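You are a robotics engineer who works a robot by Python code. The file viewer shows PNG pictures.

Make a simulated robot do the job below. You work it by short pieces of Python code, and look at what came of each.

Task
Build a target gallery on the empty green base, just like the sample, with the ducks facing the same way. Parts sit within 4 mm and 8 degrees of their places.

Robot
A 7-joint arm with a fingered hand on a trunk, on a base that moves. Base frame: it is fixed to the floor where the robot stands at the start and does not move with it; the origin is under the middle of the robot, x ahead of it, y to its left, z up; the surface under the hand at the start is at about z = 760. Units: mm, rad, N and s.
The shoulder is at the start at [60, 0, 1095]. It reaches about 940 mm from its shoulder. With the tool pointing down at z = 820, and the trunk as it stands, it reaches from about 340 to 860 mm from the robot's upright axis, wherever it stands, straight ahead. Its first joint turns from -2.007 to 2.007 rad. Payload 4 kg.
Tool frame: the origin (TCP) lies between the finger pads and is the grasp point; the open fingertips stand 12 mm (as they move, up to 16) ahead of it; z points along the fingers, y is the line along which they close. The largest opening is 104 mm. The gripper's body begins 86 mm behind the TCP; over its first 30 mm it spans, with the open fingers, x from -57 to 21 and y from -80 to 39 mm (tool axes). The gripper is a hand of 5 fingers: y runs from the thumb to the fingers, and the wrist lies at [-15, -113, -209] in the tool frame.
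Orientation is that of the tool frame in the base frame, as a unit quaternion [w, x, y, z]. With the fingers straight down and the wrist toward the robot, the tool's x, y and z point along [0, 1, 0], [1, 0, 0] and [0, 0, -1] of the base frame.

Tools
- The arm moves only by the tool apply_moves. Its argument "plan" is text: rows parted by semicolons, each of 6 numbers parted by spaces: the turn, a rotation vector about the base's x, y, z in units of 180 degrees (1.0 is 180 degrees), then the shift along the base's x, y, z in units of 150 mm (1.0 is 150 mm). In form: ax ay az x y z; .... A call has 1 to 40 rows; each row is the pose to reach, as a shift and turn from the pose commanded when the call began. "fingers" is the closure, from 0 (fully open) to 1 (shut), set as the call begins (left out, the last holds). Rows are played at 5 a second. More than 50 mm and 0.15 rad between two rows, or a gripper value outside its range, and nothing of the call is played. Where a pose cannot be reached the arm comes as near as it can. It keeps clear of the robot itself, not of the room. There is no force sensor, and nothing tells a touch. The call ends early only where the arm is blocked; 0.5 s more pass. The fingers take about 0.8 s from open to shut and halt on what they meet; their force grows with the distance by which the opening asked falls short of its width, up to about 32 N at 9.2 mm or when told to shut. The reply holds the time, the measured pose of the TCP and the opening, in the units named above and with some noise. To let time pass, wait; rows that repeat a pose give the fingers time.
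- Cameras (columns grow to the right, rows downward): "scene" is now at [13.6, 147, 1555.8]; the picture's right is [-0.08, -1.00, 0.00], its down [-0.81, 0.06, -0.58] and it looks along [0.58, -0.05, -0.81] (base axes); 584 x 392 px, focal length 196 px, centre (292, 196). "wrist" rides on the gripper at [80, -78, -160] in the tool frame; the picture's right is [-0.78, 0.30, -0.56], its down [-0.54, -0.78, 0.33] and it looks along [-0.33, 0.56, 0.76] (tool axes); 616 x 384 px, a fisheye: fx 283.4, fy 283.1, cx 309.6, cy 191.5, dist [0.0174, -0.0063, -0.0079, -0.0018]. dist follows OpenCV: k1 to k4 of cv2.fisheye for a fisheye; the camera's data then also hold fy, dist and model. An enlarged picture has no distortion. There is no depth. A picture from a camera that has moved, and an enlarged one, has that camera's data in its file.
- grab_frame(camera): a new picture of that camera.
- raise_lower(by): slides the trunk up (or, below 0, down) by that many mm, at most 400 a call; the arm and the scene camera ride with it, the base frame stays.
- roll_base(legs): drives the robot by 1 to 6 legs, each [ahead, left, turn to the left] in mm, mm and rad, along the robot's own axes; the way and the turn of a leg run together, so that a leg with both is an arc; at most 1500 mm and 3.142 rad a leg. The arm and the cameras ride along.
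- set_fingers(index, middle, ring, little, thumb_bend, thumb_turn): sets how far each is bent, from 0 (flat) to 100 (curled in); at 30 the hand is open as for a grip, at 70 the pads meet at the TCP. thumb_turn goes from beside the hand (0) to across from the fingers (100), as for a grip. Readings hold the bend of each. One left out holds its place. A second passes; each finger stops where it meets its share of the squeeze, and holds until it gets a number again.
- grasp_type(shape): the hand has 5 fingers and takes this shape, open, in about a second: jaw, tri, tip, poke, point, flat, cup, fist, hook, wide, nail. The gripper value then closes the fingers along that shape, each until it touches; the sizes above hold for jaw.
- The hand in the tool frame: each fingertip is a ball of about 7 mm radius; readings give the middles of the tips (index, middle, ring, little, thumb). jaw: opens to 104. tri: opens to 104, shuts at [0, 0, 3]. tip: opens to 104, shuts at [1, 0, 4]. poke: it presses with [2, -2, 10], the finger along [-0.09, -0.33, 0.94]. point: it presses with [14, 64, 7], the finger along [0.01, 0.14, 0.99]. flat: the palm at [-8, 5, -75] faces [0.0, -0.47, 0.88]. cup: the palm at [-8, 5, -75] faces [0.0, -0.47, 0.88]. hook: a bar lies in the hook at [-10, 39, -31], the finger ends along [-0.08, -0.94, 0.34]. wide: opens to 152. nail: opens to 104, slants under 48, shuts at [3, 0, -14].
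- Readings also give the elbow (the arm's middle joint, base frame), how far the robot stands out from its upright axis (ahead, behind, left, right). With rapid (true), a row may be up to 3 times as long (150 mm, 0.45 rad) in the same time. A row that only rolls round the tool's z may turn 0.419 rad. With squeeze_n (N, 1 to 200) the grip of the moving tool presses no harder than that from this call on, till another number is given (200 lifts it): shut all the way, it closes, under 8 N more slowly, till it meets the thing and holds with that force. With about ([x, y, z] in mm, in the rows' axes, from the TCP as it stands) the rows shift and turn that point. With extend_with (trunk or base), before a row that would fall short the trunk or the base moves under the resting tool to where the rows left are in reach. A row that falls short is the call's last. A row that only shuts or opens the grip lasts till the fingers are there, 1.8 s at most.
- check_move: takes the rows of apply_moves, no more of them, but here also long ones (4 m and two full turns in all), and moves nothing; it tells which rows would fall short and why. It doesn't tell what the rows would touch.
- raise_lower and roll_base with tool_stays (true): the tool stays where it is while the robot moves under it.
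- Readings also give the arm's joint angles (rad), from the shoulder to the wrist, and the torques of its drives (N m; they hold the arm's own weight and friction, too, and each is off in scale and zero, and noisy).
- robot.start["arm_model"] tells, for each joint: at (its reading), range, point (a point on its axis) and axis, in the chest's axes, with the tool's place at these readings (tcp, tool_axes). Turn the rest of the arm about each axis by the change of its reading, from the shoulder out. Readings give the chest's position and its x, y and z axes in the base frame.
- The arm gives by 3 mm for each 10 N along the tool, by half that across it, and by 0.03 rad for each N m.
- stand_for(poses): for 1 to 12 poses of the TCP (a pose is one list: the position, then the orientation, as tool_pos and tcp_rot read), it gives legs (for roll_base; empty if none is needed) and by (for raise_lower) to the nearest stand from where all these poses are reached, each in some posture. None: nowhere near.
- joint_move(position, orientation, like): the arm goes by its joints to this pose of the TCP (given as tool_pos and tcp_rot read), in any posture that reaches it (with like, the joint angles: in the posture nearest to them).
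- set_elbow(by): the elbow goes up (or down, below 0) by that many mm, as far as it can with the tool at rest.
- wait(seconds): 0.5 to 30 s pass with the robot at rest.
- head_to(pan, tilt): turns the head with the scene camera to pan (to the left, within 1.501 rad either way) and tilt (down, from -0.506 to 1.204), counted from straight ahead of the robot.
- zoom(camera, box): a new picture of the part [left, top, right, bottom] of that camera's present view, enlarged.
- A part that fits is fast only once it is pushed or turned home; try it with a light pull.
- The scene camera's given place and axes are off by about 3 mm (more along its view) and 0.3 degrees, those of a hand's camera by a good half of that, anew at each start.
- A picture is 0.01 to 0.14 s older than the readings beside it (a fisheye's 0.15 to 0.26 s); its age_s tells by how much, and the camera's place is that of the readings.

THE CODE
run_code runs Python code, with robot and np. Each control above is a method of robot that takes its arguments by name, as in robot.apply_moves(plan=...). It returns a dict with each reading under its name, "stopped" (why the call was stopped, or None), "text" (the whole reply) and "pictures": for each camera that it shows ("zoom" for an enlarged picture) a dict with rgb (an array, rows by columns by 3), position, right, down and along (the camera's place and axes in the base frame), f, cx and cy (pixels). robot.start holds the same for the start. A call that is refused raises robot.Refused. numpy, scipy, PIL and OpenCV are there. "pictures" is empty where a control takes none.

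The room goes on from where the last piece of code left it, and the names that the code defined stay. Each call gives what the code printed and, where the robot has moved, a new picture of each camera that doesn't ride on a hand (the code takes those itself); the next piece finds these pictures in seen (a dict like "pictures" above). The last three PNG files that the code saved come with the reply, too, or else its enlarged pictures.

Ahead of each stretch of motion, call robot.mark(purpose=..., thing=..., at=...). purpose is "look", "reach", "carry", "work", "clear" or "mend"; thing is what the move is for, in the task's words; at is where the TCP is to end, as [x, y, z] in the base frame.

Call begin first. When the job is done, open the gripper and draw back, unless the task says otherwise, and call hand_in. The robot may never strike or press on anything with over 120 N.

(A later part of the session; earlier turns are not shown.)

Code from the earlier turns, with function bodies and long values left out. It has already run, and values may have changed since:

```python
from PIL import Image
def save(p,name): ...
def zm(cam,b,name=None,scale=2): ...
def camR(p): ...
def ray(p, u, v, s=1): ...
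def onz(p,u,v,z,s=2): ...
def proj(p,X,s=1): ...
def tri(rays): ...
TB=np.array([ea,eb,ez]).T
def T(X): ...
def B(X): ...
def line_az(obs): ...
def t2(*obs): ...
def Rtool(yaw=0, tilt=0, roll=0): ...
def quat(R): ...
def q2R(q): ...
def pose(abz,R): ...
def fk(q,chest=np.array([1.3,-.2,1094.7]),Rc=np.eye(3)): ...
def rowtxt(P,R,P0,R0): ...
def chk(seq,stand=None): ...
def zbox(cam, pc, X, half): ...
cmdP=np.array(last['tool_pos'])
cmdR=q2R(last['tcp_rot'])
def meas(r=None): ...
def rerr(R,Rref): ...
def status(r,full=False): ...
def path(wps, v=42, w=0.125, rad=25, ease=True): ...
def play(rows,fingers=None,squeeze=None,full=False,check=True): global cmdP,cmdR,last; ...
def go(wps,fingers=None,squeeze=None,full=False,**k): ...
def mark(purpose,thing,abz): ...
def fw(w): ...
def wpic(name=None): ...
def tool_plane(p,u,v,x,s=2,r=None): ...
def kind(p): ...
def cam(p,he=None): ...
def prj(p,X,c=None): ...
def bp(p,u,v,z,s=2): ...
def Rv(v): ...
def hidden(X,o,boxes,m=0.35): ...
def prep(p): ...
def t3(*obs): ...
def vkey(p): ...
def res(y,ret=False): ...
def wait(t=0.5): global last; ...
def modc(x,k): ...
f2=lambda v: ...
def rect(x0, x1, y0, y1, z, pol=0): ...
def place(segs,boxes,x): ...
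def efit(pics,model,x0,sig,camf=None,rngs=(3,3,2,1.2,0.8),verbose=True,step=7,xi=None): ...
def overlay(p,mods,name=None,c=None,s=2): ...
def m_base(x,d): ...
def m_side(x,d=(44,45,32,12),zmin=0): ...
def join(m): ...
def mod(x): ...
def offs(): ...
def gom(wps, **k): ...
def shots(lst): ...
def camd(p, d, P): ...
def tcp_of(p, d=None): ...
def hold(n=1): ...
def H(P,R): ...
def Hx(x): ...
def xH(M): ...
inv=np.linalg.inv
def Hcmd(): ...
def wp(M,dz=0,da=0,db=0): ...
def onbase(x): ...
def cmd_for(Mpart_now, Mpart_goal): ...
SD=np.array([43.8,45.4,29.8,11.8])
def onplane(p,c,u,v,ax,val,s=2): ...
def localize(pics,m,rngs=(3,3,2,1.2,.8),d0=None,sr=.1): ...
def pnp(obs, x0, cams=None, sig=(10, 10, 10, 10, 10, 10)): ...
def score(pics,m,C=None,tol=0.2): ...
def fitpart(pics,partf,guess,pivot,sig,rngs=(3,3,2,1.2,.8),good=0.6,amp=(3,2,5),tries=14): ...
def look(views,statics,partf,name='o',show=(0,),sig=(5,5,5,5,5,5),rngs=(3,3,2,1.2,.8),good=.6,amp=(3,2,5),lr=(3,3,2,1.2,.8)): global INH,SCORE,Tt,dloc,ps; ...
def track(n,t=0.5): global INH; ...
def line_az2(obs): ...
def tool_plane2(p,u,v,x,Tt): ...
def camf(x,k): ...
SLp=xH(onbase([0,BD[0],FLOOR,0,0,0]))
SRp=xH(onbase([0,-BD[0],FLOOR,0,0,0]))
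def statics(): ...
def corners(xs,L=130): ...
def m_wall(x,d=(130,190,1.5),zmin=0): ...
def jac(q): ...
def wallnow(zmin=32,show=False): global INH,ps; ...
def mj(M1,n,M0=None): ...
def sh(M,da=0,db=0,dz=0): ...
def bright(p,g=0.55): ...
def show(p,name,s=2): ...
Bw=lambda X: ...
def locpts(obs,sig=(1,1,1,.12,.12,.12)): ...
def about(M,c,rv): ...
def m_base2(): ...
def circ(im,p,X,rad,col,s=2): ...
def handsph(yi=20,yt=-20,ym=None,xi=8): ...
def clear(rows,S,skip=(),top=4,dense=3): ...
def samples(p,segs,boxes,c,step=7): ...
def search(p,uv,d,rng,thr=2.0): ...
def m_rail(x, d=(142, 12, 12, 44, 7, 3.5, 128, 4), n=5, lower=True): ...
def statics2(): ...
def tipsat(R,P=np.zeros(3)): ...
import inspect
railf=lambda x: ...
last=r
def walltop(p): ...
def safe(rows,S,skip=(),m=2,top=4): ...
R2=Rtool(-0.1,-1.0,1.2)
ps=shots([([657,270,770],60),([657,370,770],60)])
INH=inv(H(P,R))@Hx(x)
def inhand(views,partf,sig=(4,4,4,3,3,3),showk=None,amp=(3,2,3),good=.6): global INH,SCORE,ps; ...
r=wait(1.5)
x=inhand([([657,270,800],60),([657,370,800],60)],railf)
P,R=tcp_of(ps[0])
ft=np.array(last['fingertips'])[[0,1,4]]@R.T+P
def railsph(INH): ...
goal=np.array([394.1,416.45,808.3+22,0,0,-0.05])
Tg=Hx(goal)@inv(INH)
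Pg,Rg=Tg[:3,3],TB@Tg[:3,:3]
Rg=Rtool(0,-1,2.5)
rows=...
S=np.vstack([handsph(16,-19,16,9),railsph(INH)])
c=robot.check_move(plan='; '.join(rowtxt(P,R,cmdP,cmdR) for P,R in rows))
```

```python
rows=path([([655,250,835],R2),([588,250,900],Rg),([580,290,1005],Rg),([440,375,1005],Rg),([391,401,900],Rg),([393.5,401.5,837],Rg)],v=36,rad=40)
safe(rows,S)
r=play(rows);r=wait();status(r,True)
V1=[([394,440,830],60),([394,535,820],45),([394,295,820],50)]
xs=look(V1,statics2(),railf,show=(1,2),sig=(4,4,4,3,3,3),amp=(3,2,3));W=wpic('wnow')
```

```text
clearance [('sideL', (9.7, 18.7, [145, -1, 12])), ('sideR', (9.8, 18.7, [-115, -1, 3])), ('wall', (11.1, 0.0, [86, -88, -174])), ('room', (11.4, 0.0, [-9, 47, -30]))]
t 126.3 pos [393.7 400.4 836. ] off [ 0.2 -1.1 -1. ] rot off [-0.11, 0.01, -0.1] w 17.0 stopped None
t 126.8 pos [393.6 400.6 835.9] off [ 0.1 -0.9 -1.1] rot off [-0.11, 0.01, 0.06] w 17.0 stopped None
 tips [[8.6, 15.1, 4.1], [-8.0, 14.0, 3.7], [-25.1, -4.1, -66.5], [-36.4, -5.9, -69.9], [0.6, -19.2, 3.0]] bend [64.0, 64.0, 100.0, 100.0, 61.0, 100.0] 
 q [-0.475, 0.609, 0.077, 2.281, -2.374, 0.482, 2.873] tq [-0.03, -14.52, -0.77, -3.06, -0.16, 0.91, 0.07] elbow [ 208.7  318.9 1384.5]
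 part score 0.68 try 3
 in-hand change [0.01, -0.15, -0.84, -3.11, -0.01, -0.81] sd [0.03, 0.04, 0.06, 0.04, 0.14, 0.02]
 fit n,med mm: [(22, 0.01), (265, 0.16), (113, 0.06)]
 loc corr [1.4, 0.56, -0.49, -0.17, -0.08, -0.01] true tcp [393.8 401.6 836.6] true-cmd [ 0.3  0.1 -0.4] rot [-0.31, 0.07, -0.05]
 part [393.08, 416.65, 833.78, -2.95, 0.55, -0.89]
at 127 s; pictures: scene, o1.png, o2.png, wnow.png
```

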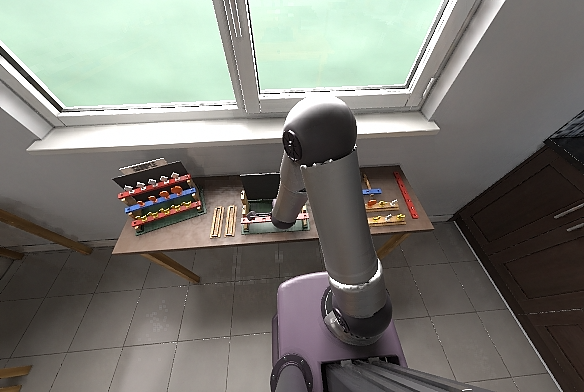

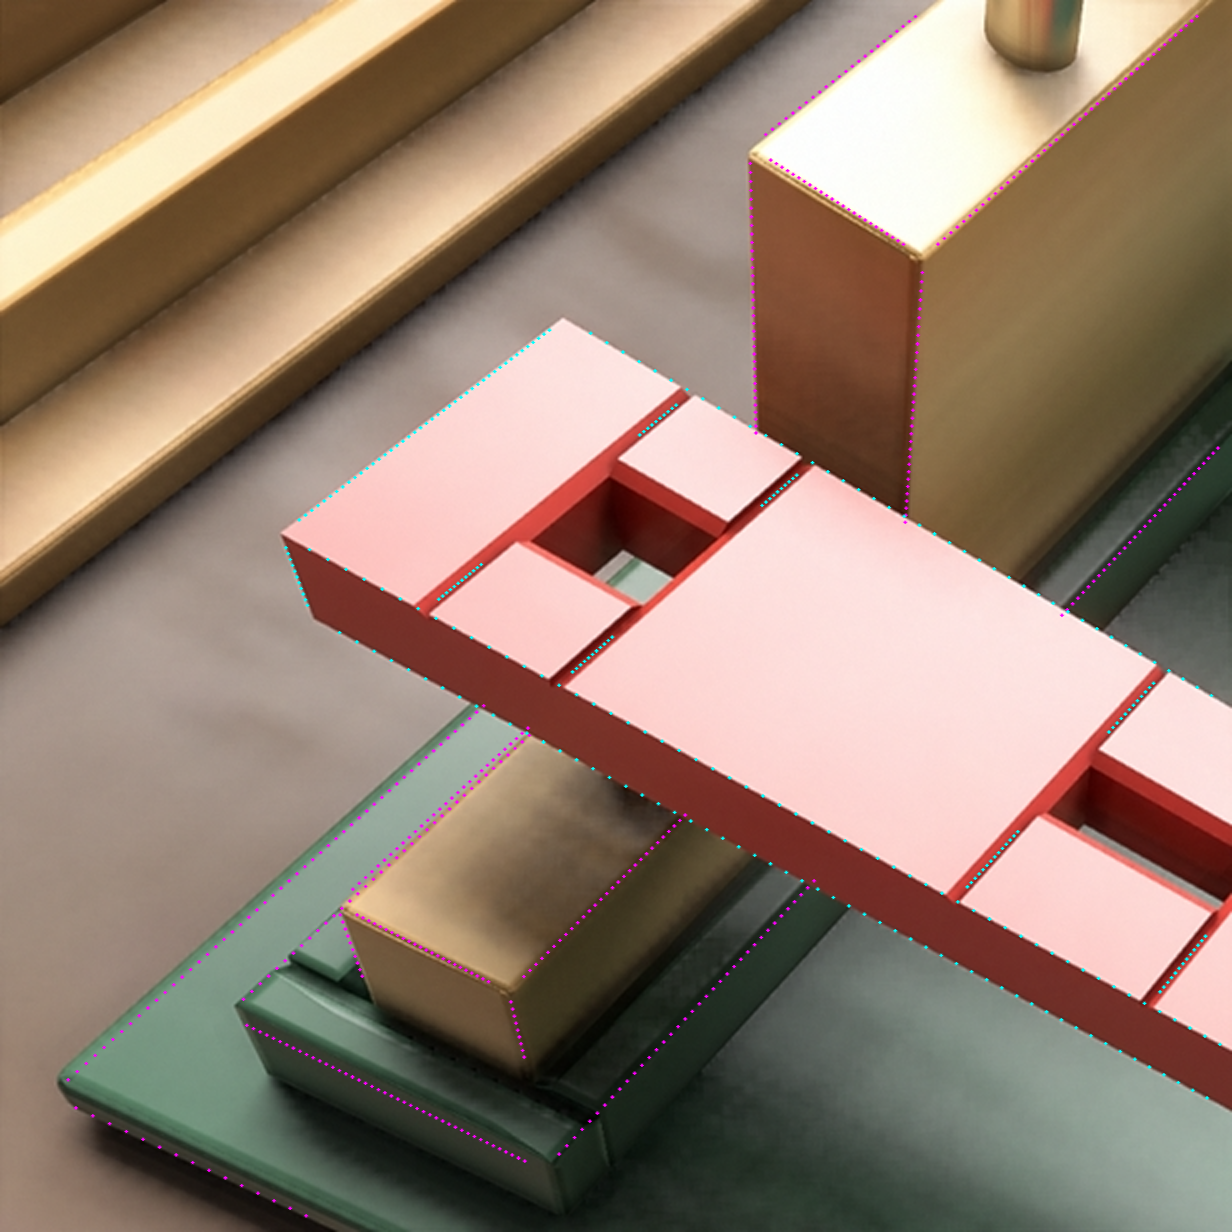

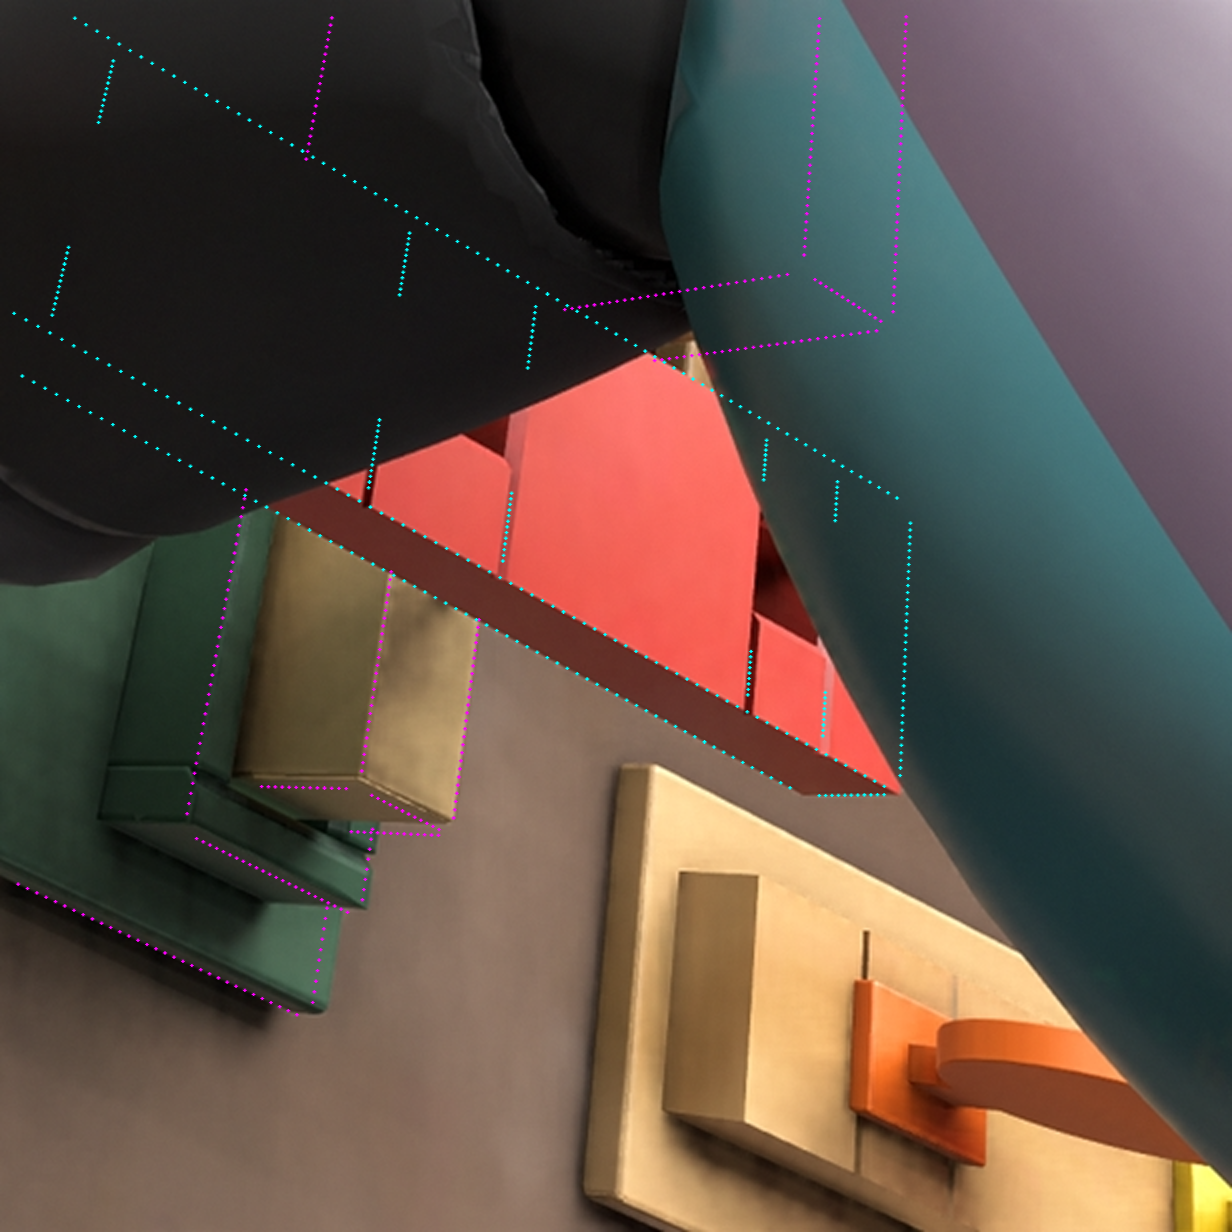

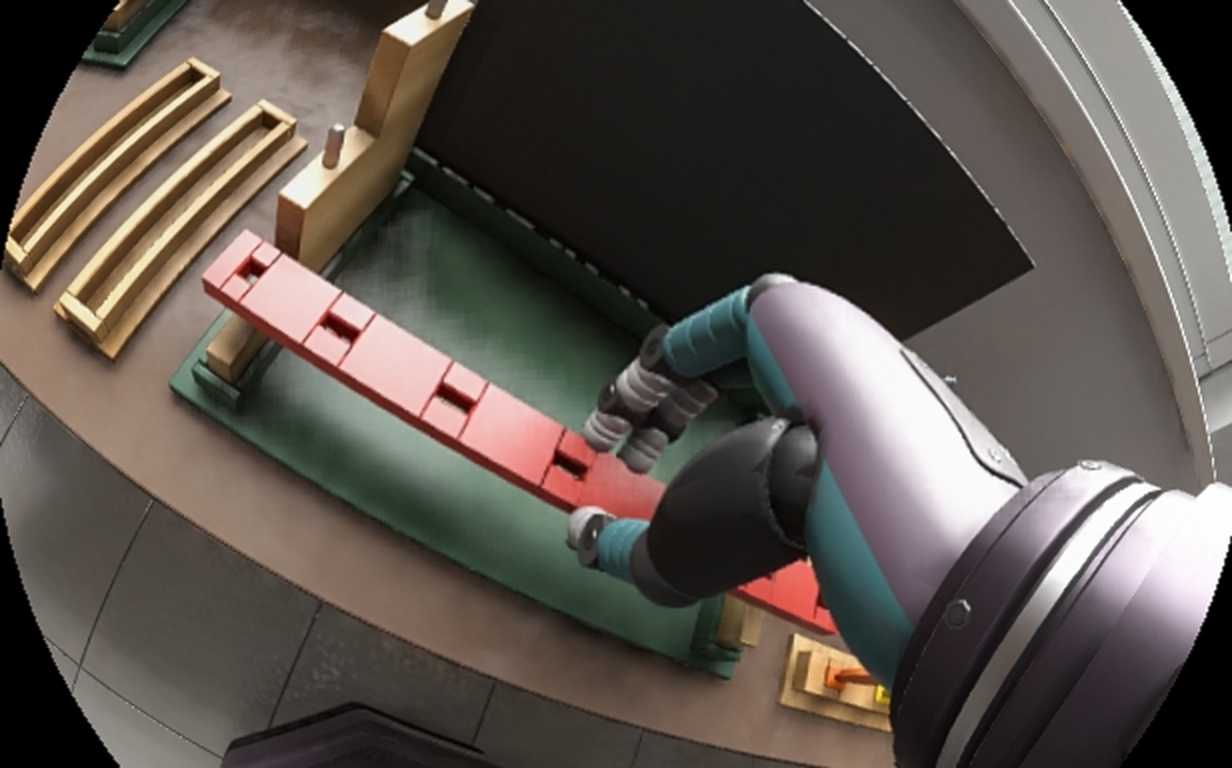

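```python
for i in range(2):
    r=wait(0.7);print(r['fingertips'][0],r['fingertips'][1],r['fingertips'][4])
    xs=look(V1,statics2(),railf,show=(),sig=(4,4,4,3,3,3),amp=(3,2,3))
print([ (j['range']) for j in robot.start['arm_model']['joints']] if 'joints' in robot.start['arm_model'] else robot.start['arm_model'])
Image.fromarray(ps[1]['rgb']).save('o1.png')
```

```text
[8.6, 15.1, 4.1] [-8.0, 14.0, 3.7] [0.6, -19.2, 3.0]
 part score 0.68 try 0
 in-hand change [0.0, 0.0, 0.0, 0.02, 0.0, -0.0] sd [0.03, 0.04, 0.06, 0.04, 0.14, 0.02]
 fit n,med mm: [(22, 0.03), (264, 0.16), (119, 0.07)]
 loc corr [1.36, 0.49, -0.49, -0.15, -0.08, -0.0] true tcp [393.7 401.6 836.6] true-cmd [ 0.2  0.1 -0.4] rot [-0.29, 0.06, -0.03]
 part [393.06, 416.59, 833.79, -2.92, 0.55, -0.88]
[8.6, 15.1, 4.1] [-8.0, 14.0, 3.7] [0.6, -19.2, 3.0]
 part score 0.68 try 0
 in-hand change [-0.01, 0.03, 0.03, -0.0, 0.02, -0.01] sd [0.03, 0.04, 0.06, 0.04, 0.14, 0.02]
 fit n,med mm: [(22, 0.05), (267, 0.16), (117, 0.08)]
 loc corr [1.41, 0.31, -0.56, -0.14, -0.08, 0.01] true tcp [393.8 401.5 836.5] true-cmd [ 0.3 -0.  -0.5] rot [-0.28, 0.06, -0.01]
 part [393.06, 416.54, 833.74, -2.91, 0.57, -0.87]
{'at': [1.77308, 0.34907, 1.48021, 2.01987, -0.23038, 0.48293, -0.23841], 'range': [[-1.95477, 1.95477], [-0.31416, 2.70526], [-2.56563, 2.56563], [0.03491, 2.6529], [-2.86234, 2.86234], [-2.00713, 2.00713], [-3.00197, 3.00197]], 'point': [[59.4, 0.0, -99.8], [59.3, 0.0, 0.2], [52.0, -35.1, 98.8], [35.0, -117.2, 329.0], [135.1, -129.5, 280.3], [347.8, -155.6, 176.7], [390.0, -155.7, 120.8]], 'axis': [[0.0006, 0.0, -1.0], [0.9796, -0.2009, 0.0006], [-0.0693, -0.335, 0.9397], [0.2764, 0.8986, 0.3408], [0.8936, -0.1098, -0.4352], [0.1884, 0.9719, 0.1415], [0.6021, -0.0005, -0.7984]], 'slides': [False, False, False,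 False, False, False, False], 'tcp': [461.4, -140.8, -32.5], 'tool_axes': [[-0.0001, 1.0, -0.0007], [1.0, 0.0001, 0.0004], [0.0004, -0.0007, -1.0]]}
at 128 s; pictures: scene, o1.png
```

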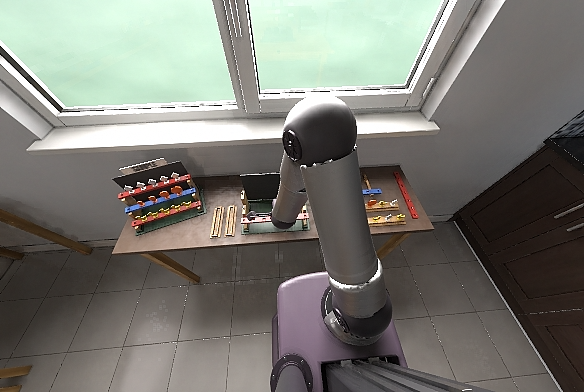

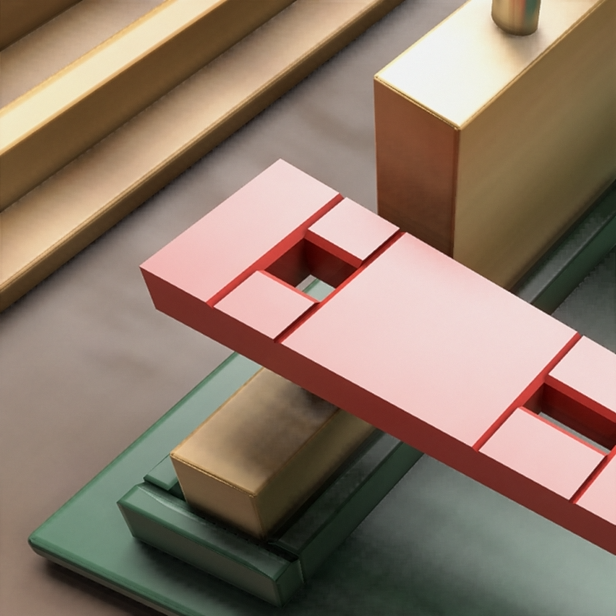

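```python
def moveto(xs,goal,n=4,keep=(1,)):
    g=np.array(goal,float)
    for k in keep: g[3+k]=xs[3+k]
    M=cmd_for(Hx(xs),Hx(g));return mj(M,n)
rows=moveto(xs,[394.1,416.45,827,-0.2,0,-0.05],4)
r=play(rows);r=wait();print(r['fingertips'][0],r['fingertips'][1],r['fingertips'][4])
xs=look(V1,statics2(),railf,show=(1,),sig=(4,4,4,3,3,3),amp=(3,2,3))
```

```text
t 129.3 pos [395.3 400.4 830. ] off [ 0.5 -0.8  0.5] rot off [-0.13, 0.05, -0.24] w 16.0 stopped None
[8.6, 15.1, 4.1] [-8.1, 14.9, 3.4] [-1.0, -19.0, 3.1]
 part score 0.68 try 0
 in-hand change [-0.43, -0.63, -0.13, 0.34, -0.3, 2.21] sd [0.03, 0.04, 0.07, 0.04, 0.14, 0.02]
 fit n,med mm: [(16, 0.21), (248, 0.18), (122, 0.17)]
 loc corr [1.68, 1.0, 0.16, -0.13, -0.04, 0.01] true tcp [395.8 401.3 829.2] true-cmd [ 1.   0.  -0.4] rot [-0.2, -0.02, -0.25]
 part [394.49, 415.84, 826.98, 0.22, 0.2, 1.92]
at 130 s; pictures: scene, o1.png
```

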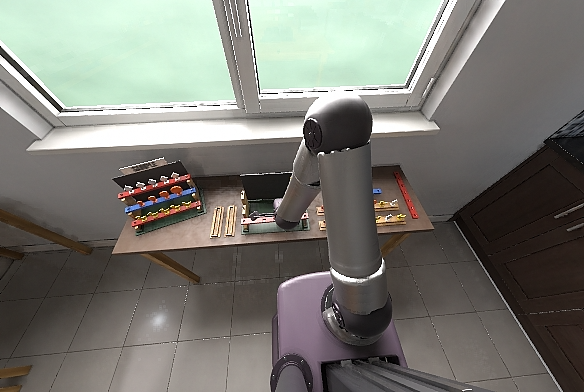

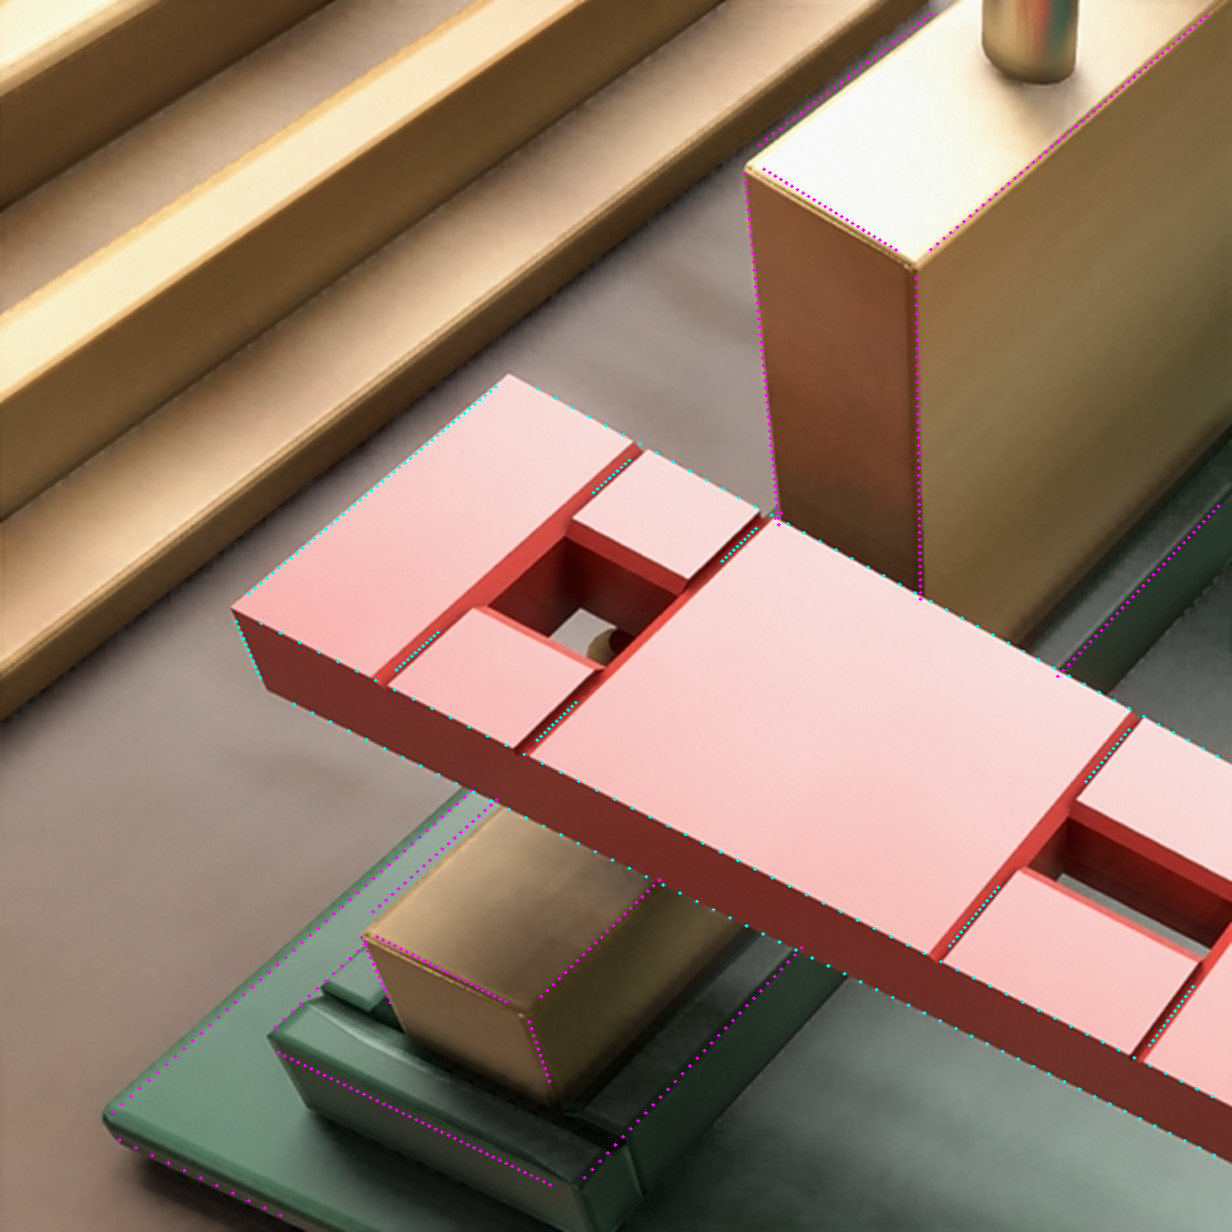

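```python
rows=moveto(xs,[394.1,416.45,827.5,-0.3,0,-0.05],4)
r=play(rows,squeeze=10);r=wait();print(r['fingertips'][0],r['fingertips'][1],r['fingertips'][4])
xs=look(V1,statics2(),railf,show=(1,),sig=(4,4,4,3,3,3),amp=(3,2,3))
```

```text
t 131.0 pos [394.6 402.2 831.1] off [0.8 0.3 0.9] rot off [-0.26, 0.18, 0.01] w 16.7 stopped None
[8.1, 15.6, 4.6] [-8.7, 15.2, 4.5] [0.1, -19.3, 2.5]
 part score 0.69 try 0
 in-hand change [0.62, 0.06, -0.23, -0.27, 0.09, -2.29] sd [0.03, 0.04, 0.07, 0.04, 0.14, 0.02]
 fit n,med mm: [(18, 0.02), (247, 0.15), (105, 0.1)]
 loc corr [1.26, 0.49, 0.25, -0.08, -0.02, -0.01] true tcp [394.4 402.2 830.3] true-cmd [0.6 0.3 0.1] rot [-0.31, 0.15, 0.05]
 part [394.2, 416.83, 827.7, -0.67, 0.45, -2.04]
at 131 s; pictures: scene, o1.png
```

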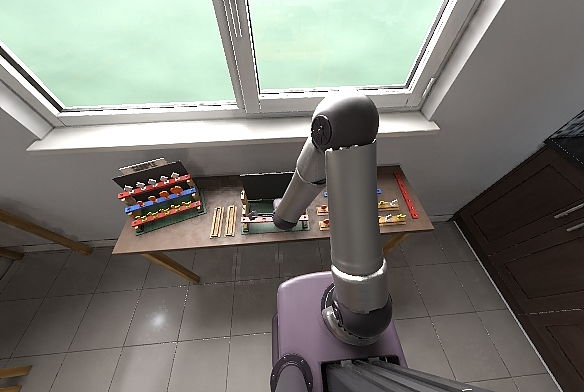

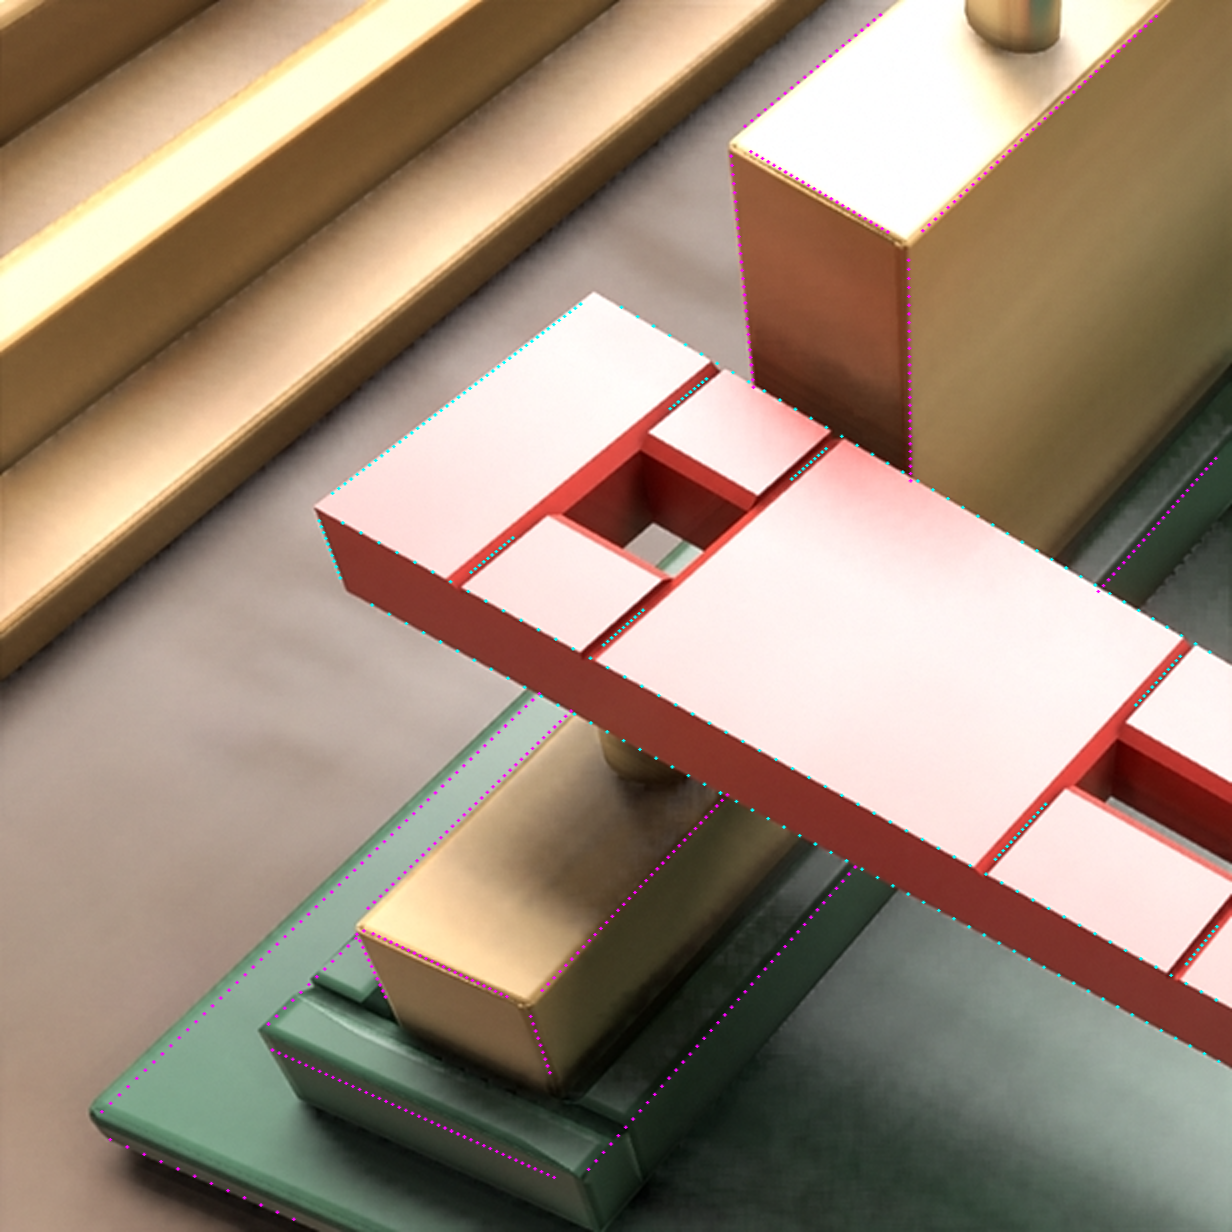

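```python
rows=moveto(xs,[394.1,416.45,827.3,-0.6,0,-0.15],7)
r=play(rows);r=wait();print(r['fingertips'][0],r['fingertips'][1],r['fingertips'][4])
xs=look(V1,statics2(),railf,show=(1,),sig=(4,4,4,3,3,3),amp=(3,2,3))
```

```text
t 133.2 pos [394.2 400.5 829.8] off [-0.1 -1.   0. ] rot off [-0.04, 0.16, -0.32] w 16.7 stopped None
[8.1, 15.6, 4.6] [-8.7, 15.2, 4.5] [0.1, -19.3, 2.5]
 part score 0.69 try 0
 in-hand change [-0.11, 0.09, -0.35, -1.57, -0.16, 0.23] sd [0.03, 0.04, 0.06, 0.04, 0.14, 0.02]
 fit n,med mm: [(21, 0.12), (250, 0.12), (115, 0.08)]
 loc corr [0.18, -0.86, -0.73, -0.33, -0.11, -0.02] true tcp [393.7 401.4 829.5] true-cmd [-0.5 -0.1 -0.3] rot [-0.39, 0.08, -0.27]
 part [392.99, 416.09, 826.52, -2.24, 0.24, -0.25]
at 134 s; pictures: scene, o1.png
```

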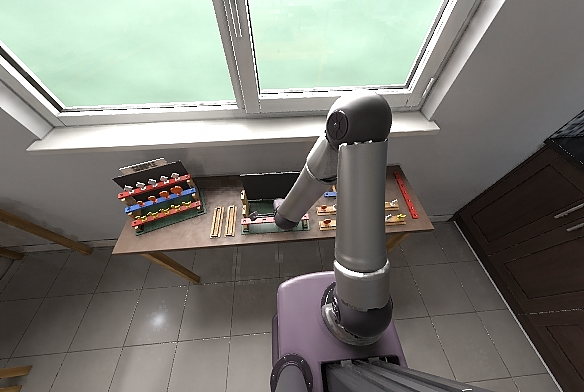

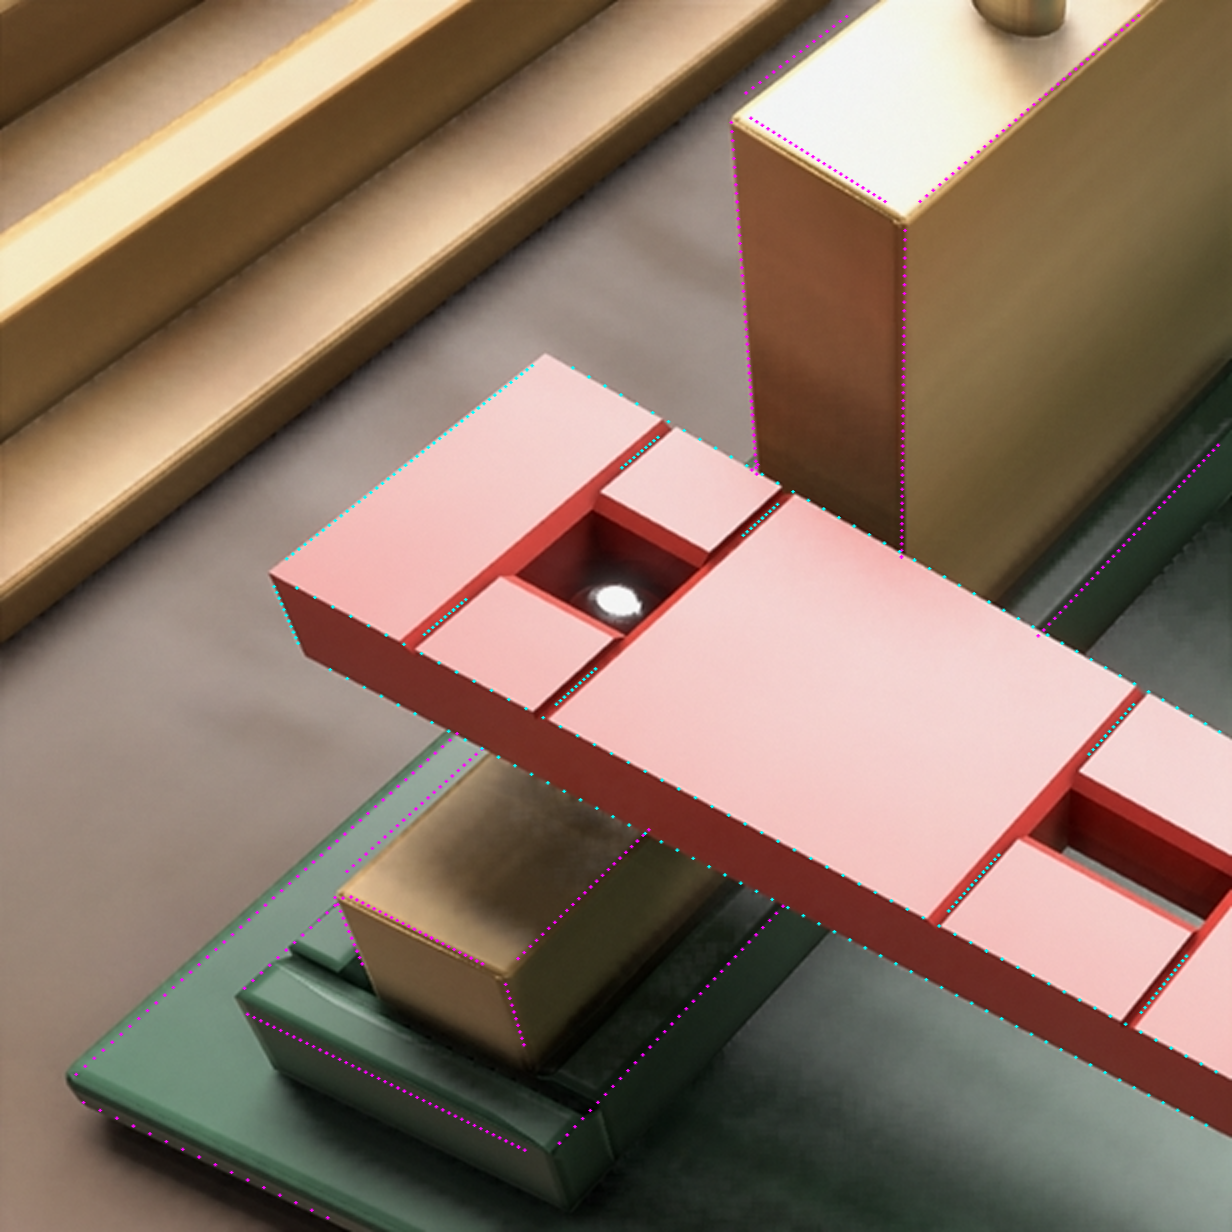

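```python
rows=moveto(xs,[393.8,416.3,812,-0.7,0,-0.1],8)
r=play(rows);r=wait();print(r['fingertips'][0],r['fingertips'][1],r['fingertips'][4])
xs=look(V1,statics2(),railf,show=(1,2),sig=(4,4,4,3,3,3),amp=(3,2,3))
```

```text
t 135.5 pos [395.1 400.8 814.4] off [ 0.  -0.8 -0.5] rot off [-0.18, 0.14, 0.03] w 16.8 stopped None
[8.0, 14.5, 3.8] [-8.4, 15.7, 4.2] [0.1, -19.3, 2.5]
 part score 0.70 try 0
 in-hand change [-0.1, 0.26, -0.14, -0.9, 1.39, 0.04] sd [0.03, 0.04, 0.07, 0.04, 0.14, 0.02]
 fit n,med mm: [(5, 0.3), (259, 0.2), (116, 0.14)]
 loc corr [0.48, 1.71, 0.52, -0.07, 0.06, 0.02] true tcp [395.2 401.8 814.3] true-cmd [ 0.1  0.2 -0.6] rot [-0.29, 0.11, 0.07]
 part [394.24, 416.82, 811.62, -1.51, 1.65, 0.29]
at 136 s; pictures: scene, o1.png, o2.png
```

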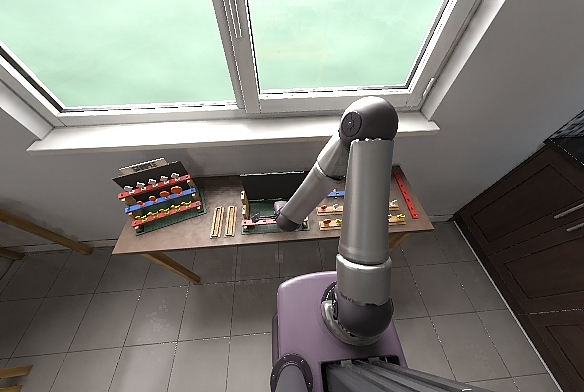

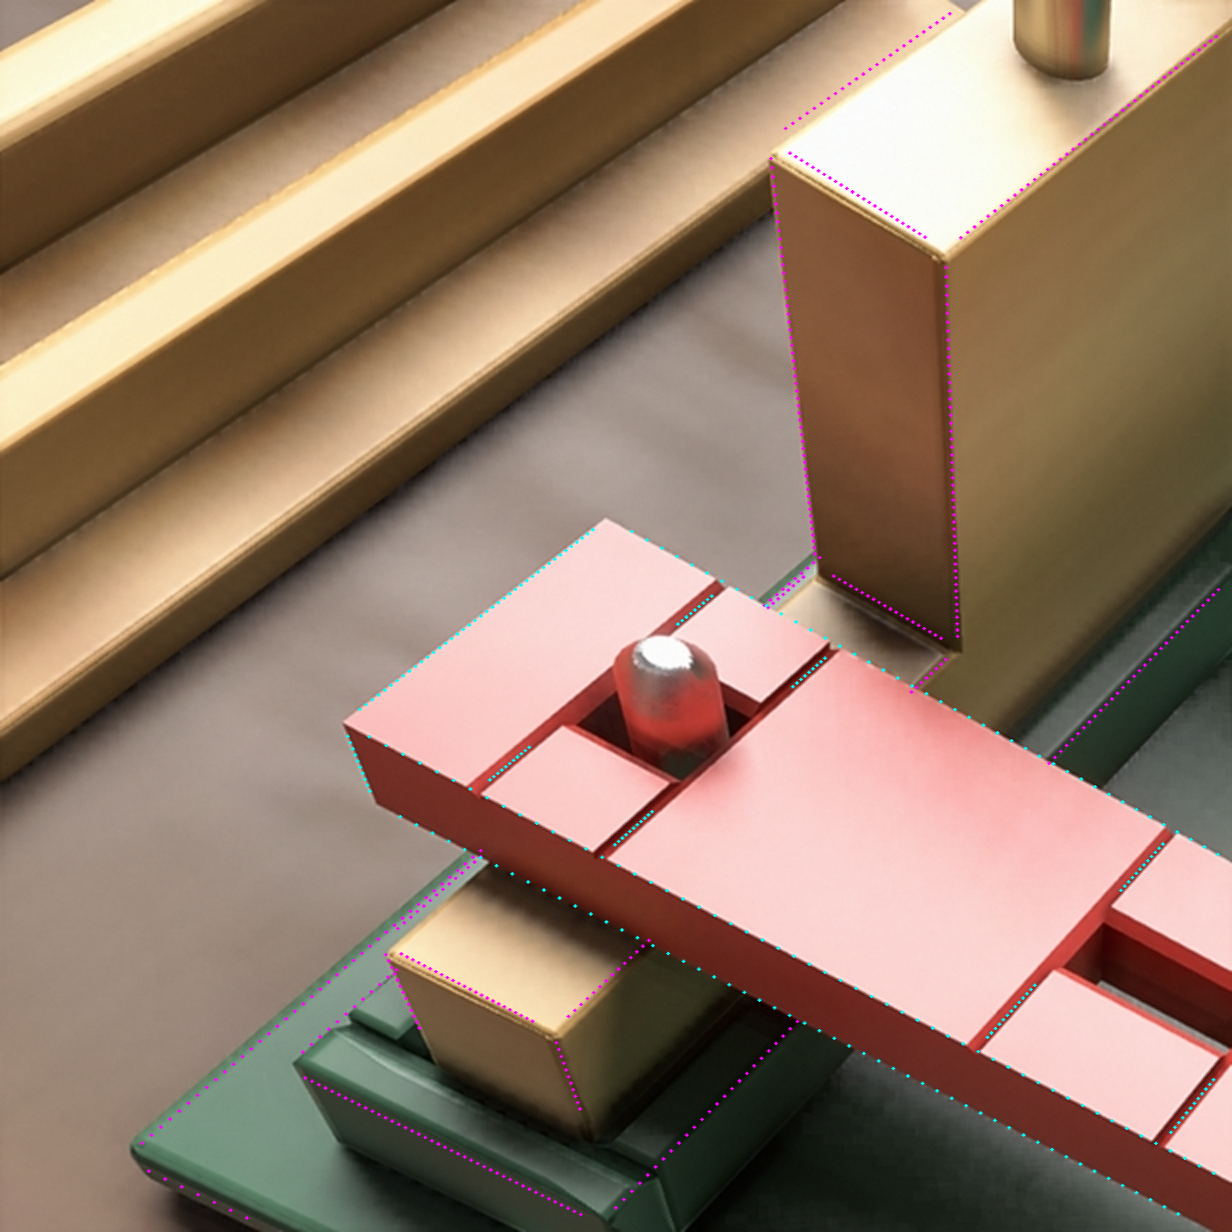

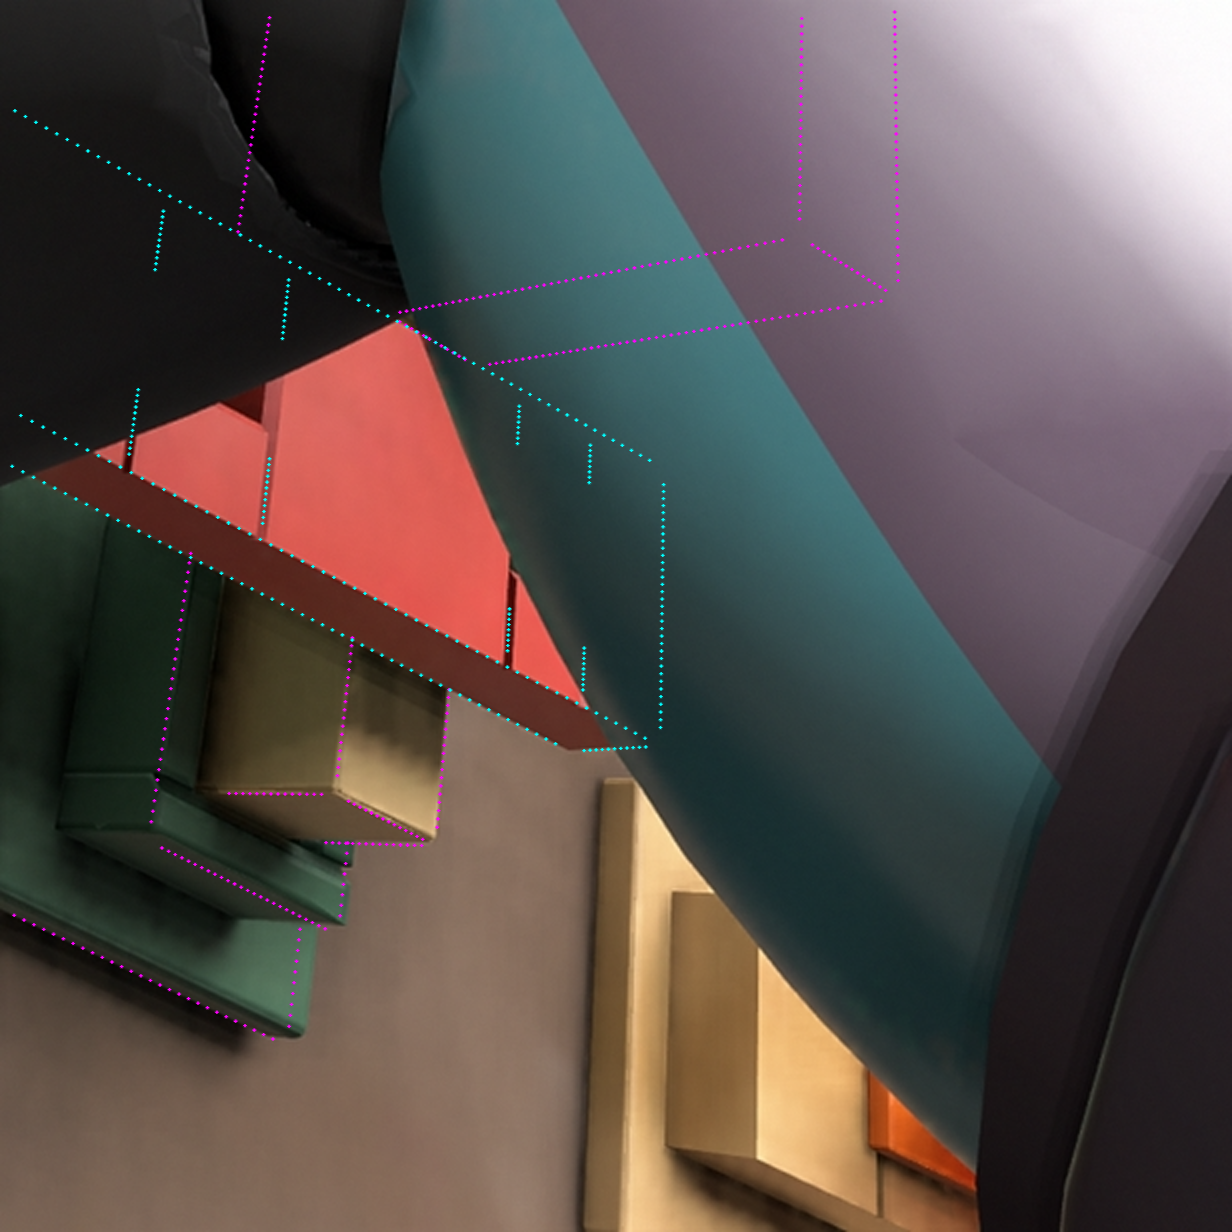

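```python
rows=moveto(xs,[394.0,416.6,808.0,0,0,0.05],4)
r=play(rows)
xs=look(V1,statics2(),railf,show=(),sig=(4,4,4,3,3,3),amp=(3,2,3))
assert xs[2]<809.6 and abs(xs[3])<0.7
mark('clear','red rail (bottom)',[394,380,880])
P0=T(cmdP)
rows=hold(2)+path([(P0+[0,0,25],cmdR),([385,340,885],Rtool(0,-1.5,0))],v=35,rad=15)
safe(rows,handsph(27,-27,27,9))
r=play(rows,fingers=fw(40));r=wait();status(r,True)
ps=shots([([394,420,808],70),([394,530,808],45)])
dl=localize(ps,statics2());P,R=tcp_of(ps[0])
x,sd=efit(ps,railf,[394.1,416.45,808.3,0,0,0],[2,2,2,1,1,1],lambda x,k:camd(ps[k],dl,P));print(f2(x))
RB=x.copy();W=wpic('wnow')
```

```text
t 137.2 pos [395. 401. 811.] off [ 0.2 -0.4  0.2] rot off [-0.21, 0.26, -0.03] w 17.7 stopped None
 part score 0.71 try 0
 in-hand change [0.04, -0.0, -0.01, 0.12, 0.09, 0.12] sd [0.03, 0.04, 0.07, 0.05, 0.14, 0.02]
 fit n,med mm: [(4, 0.22), (262, 0.21), (104, 0.13)]
 loc corr [0.19, 0.27, -0.1, -0.09, -0.07, 0.07] true tcp [394.9 401.2 811.2] true-cmd [ 0.1 -0.1  0.3] rot [-0.42, -0.0, 0.16]
 part [393.99, 416.3, 808.87, -0.01, 1.63, 0.25]
 clearance [('table', (37.1, 0.0, [-9, 27, 4])), ('sideRt', (37.7, 6.7, [-9, 49, -14])), ('sideR', (44.6, 6.7, [-9, 27, 4])), ('pinR', (48.8, 6.7, [-9, 54, -30]))]
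t 139.9 pos [383.6 339.6 884.2] off [-1.4 -0.4 -0.8] rot off [-0.0, 0.1, -0.33] w 40.1 stopped None
t 140.4 pos [383.8 339.5 884.2] off [-1.2 -0.5 -0.8] rot off [-0.0, 0.1, -0.33] w 40.1 stopped None
 tips [[8.7, 28.1, 3.6], [-8.7, 27.0, 3.8], [-24.8, -7.0, -54.5], [-36.0, -7.7, -62.5], [0.4, -28.4, 3.5]] bend [54.0, 54.0, 95.0, 96.0, 54.0, 100.0] 
 q [0.206, 0.476, 0.653, 2.398, -2.157, 0.571, 2.375] tq [0.03, -10.29, 0.92, -3.53, -0.36, 0.67, 0.07] elbow [ 189.5  193.1 1404. ]
 fit n,med mm: [(110, 0.01), (266, 0.1)]
 loc corr [-0.05, 0.54, 1.24, -0.04, 0.02, -0.07] true tcp [384.3 341.1 884.4] true-cmd [-0.7  1.1 -0.6] rot [-0.06, 0.1, -0.3]
 fit n,med mm: [(355, 0.03), (184, 0.03)]
[394.14, 417.44, 808.21, -0.09, 0.12, 0.18]
at 140 s; pictures: scene, wnow.png
```

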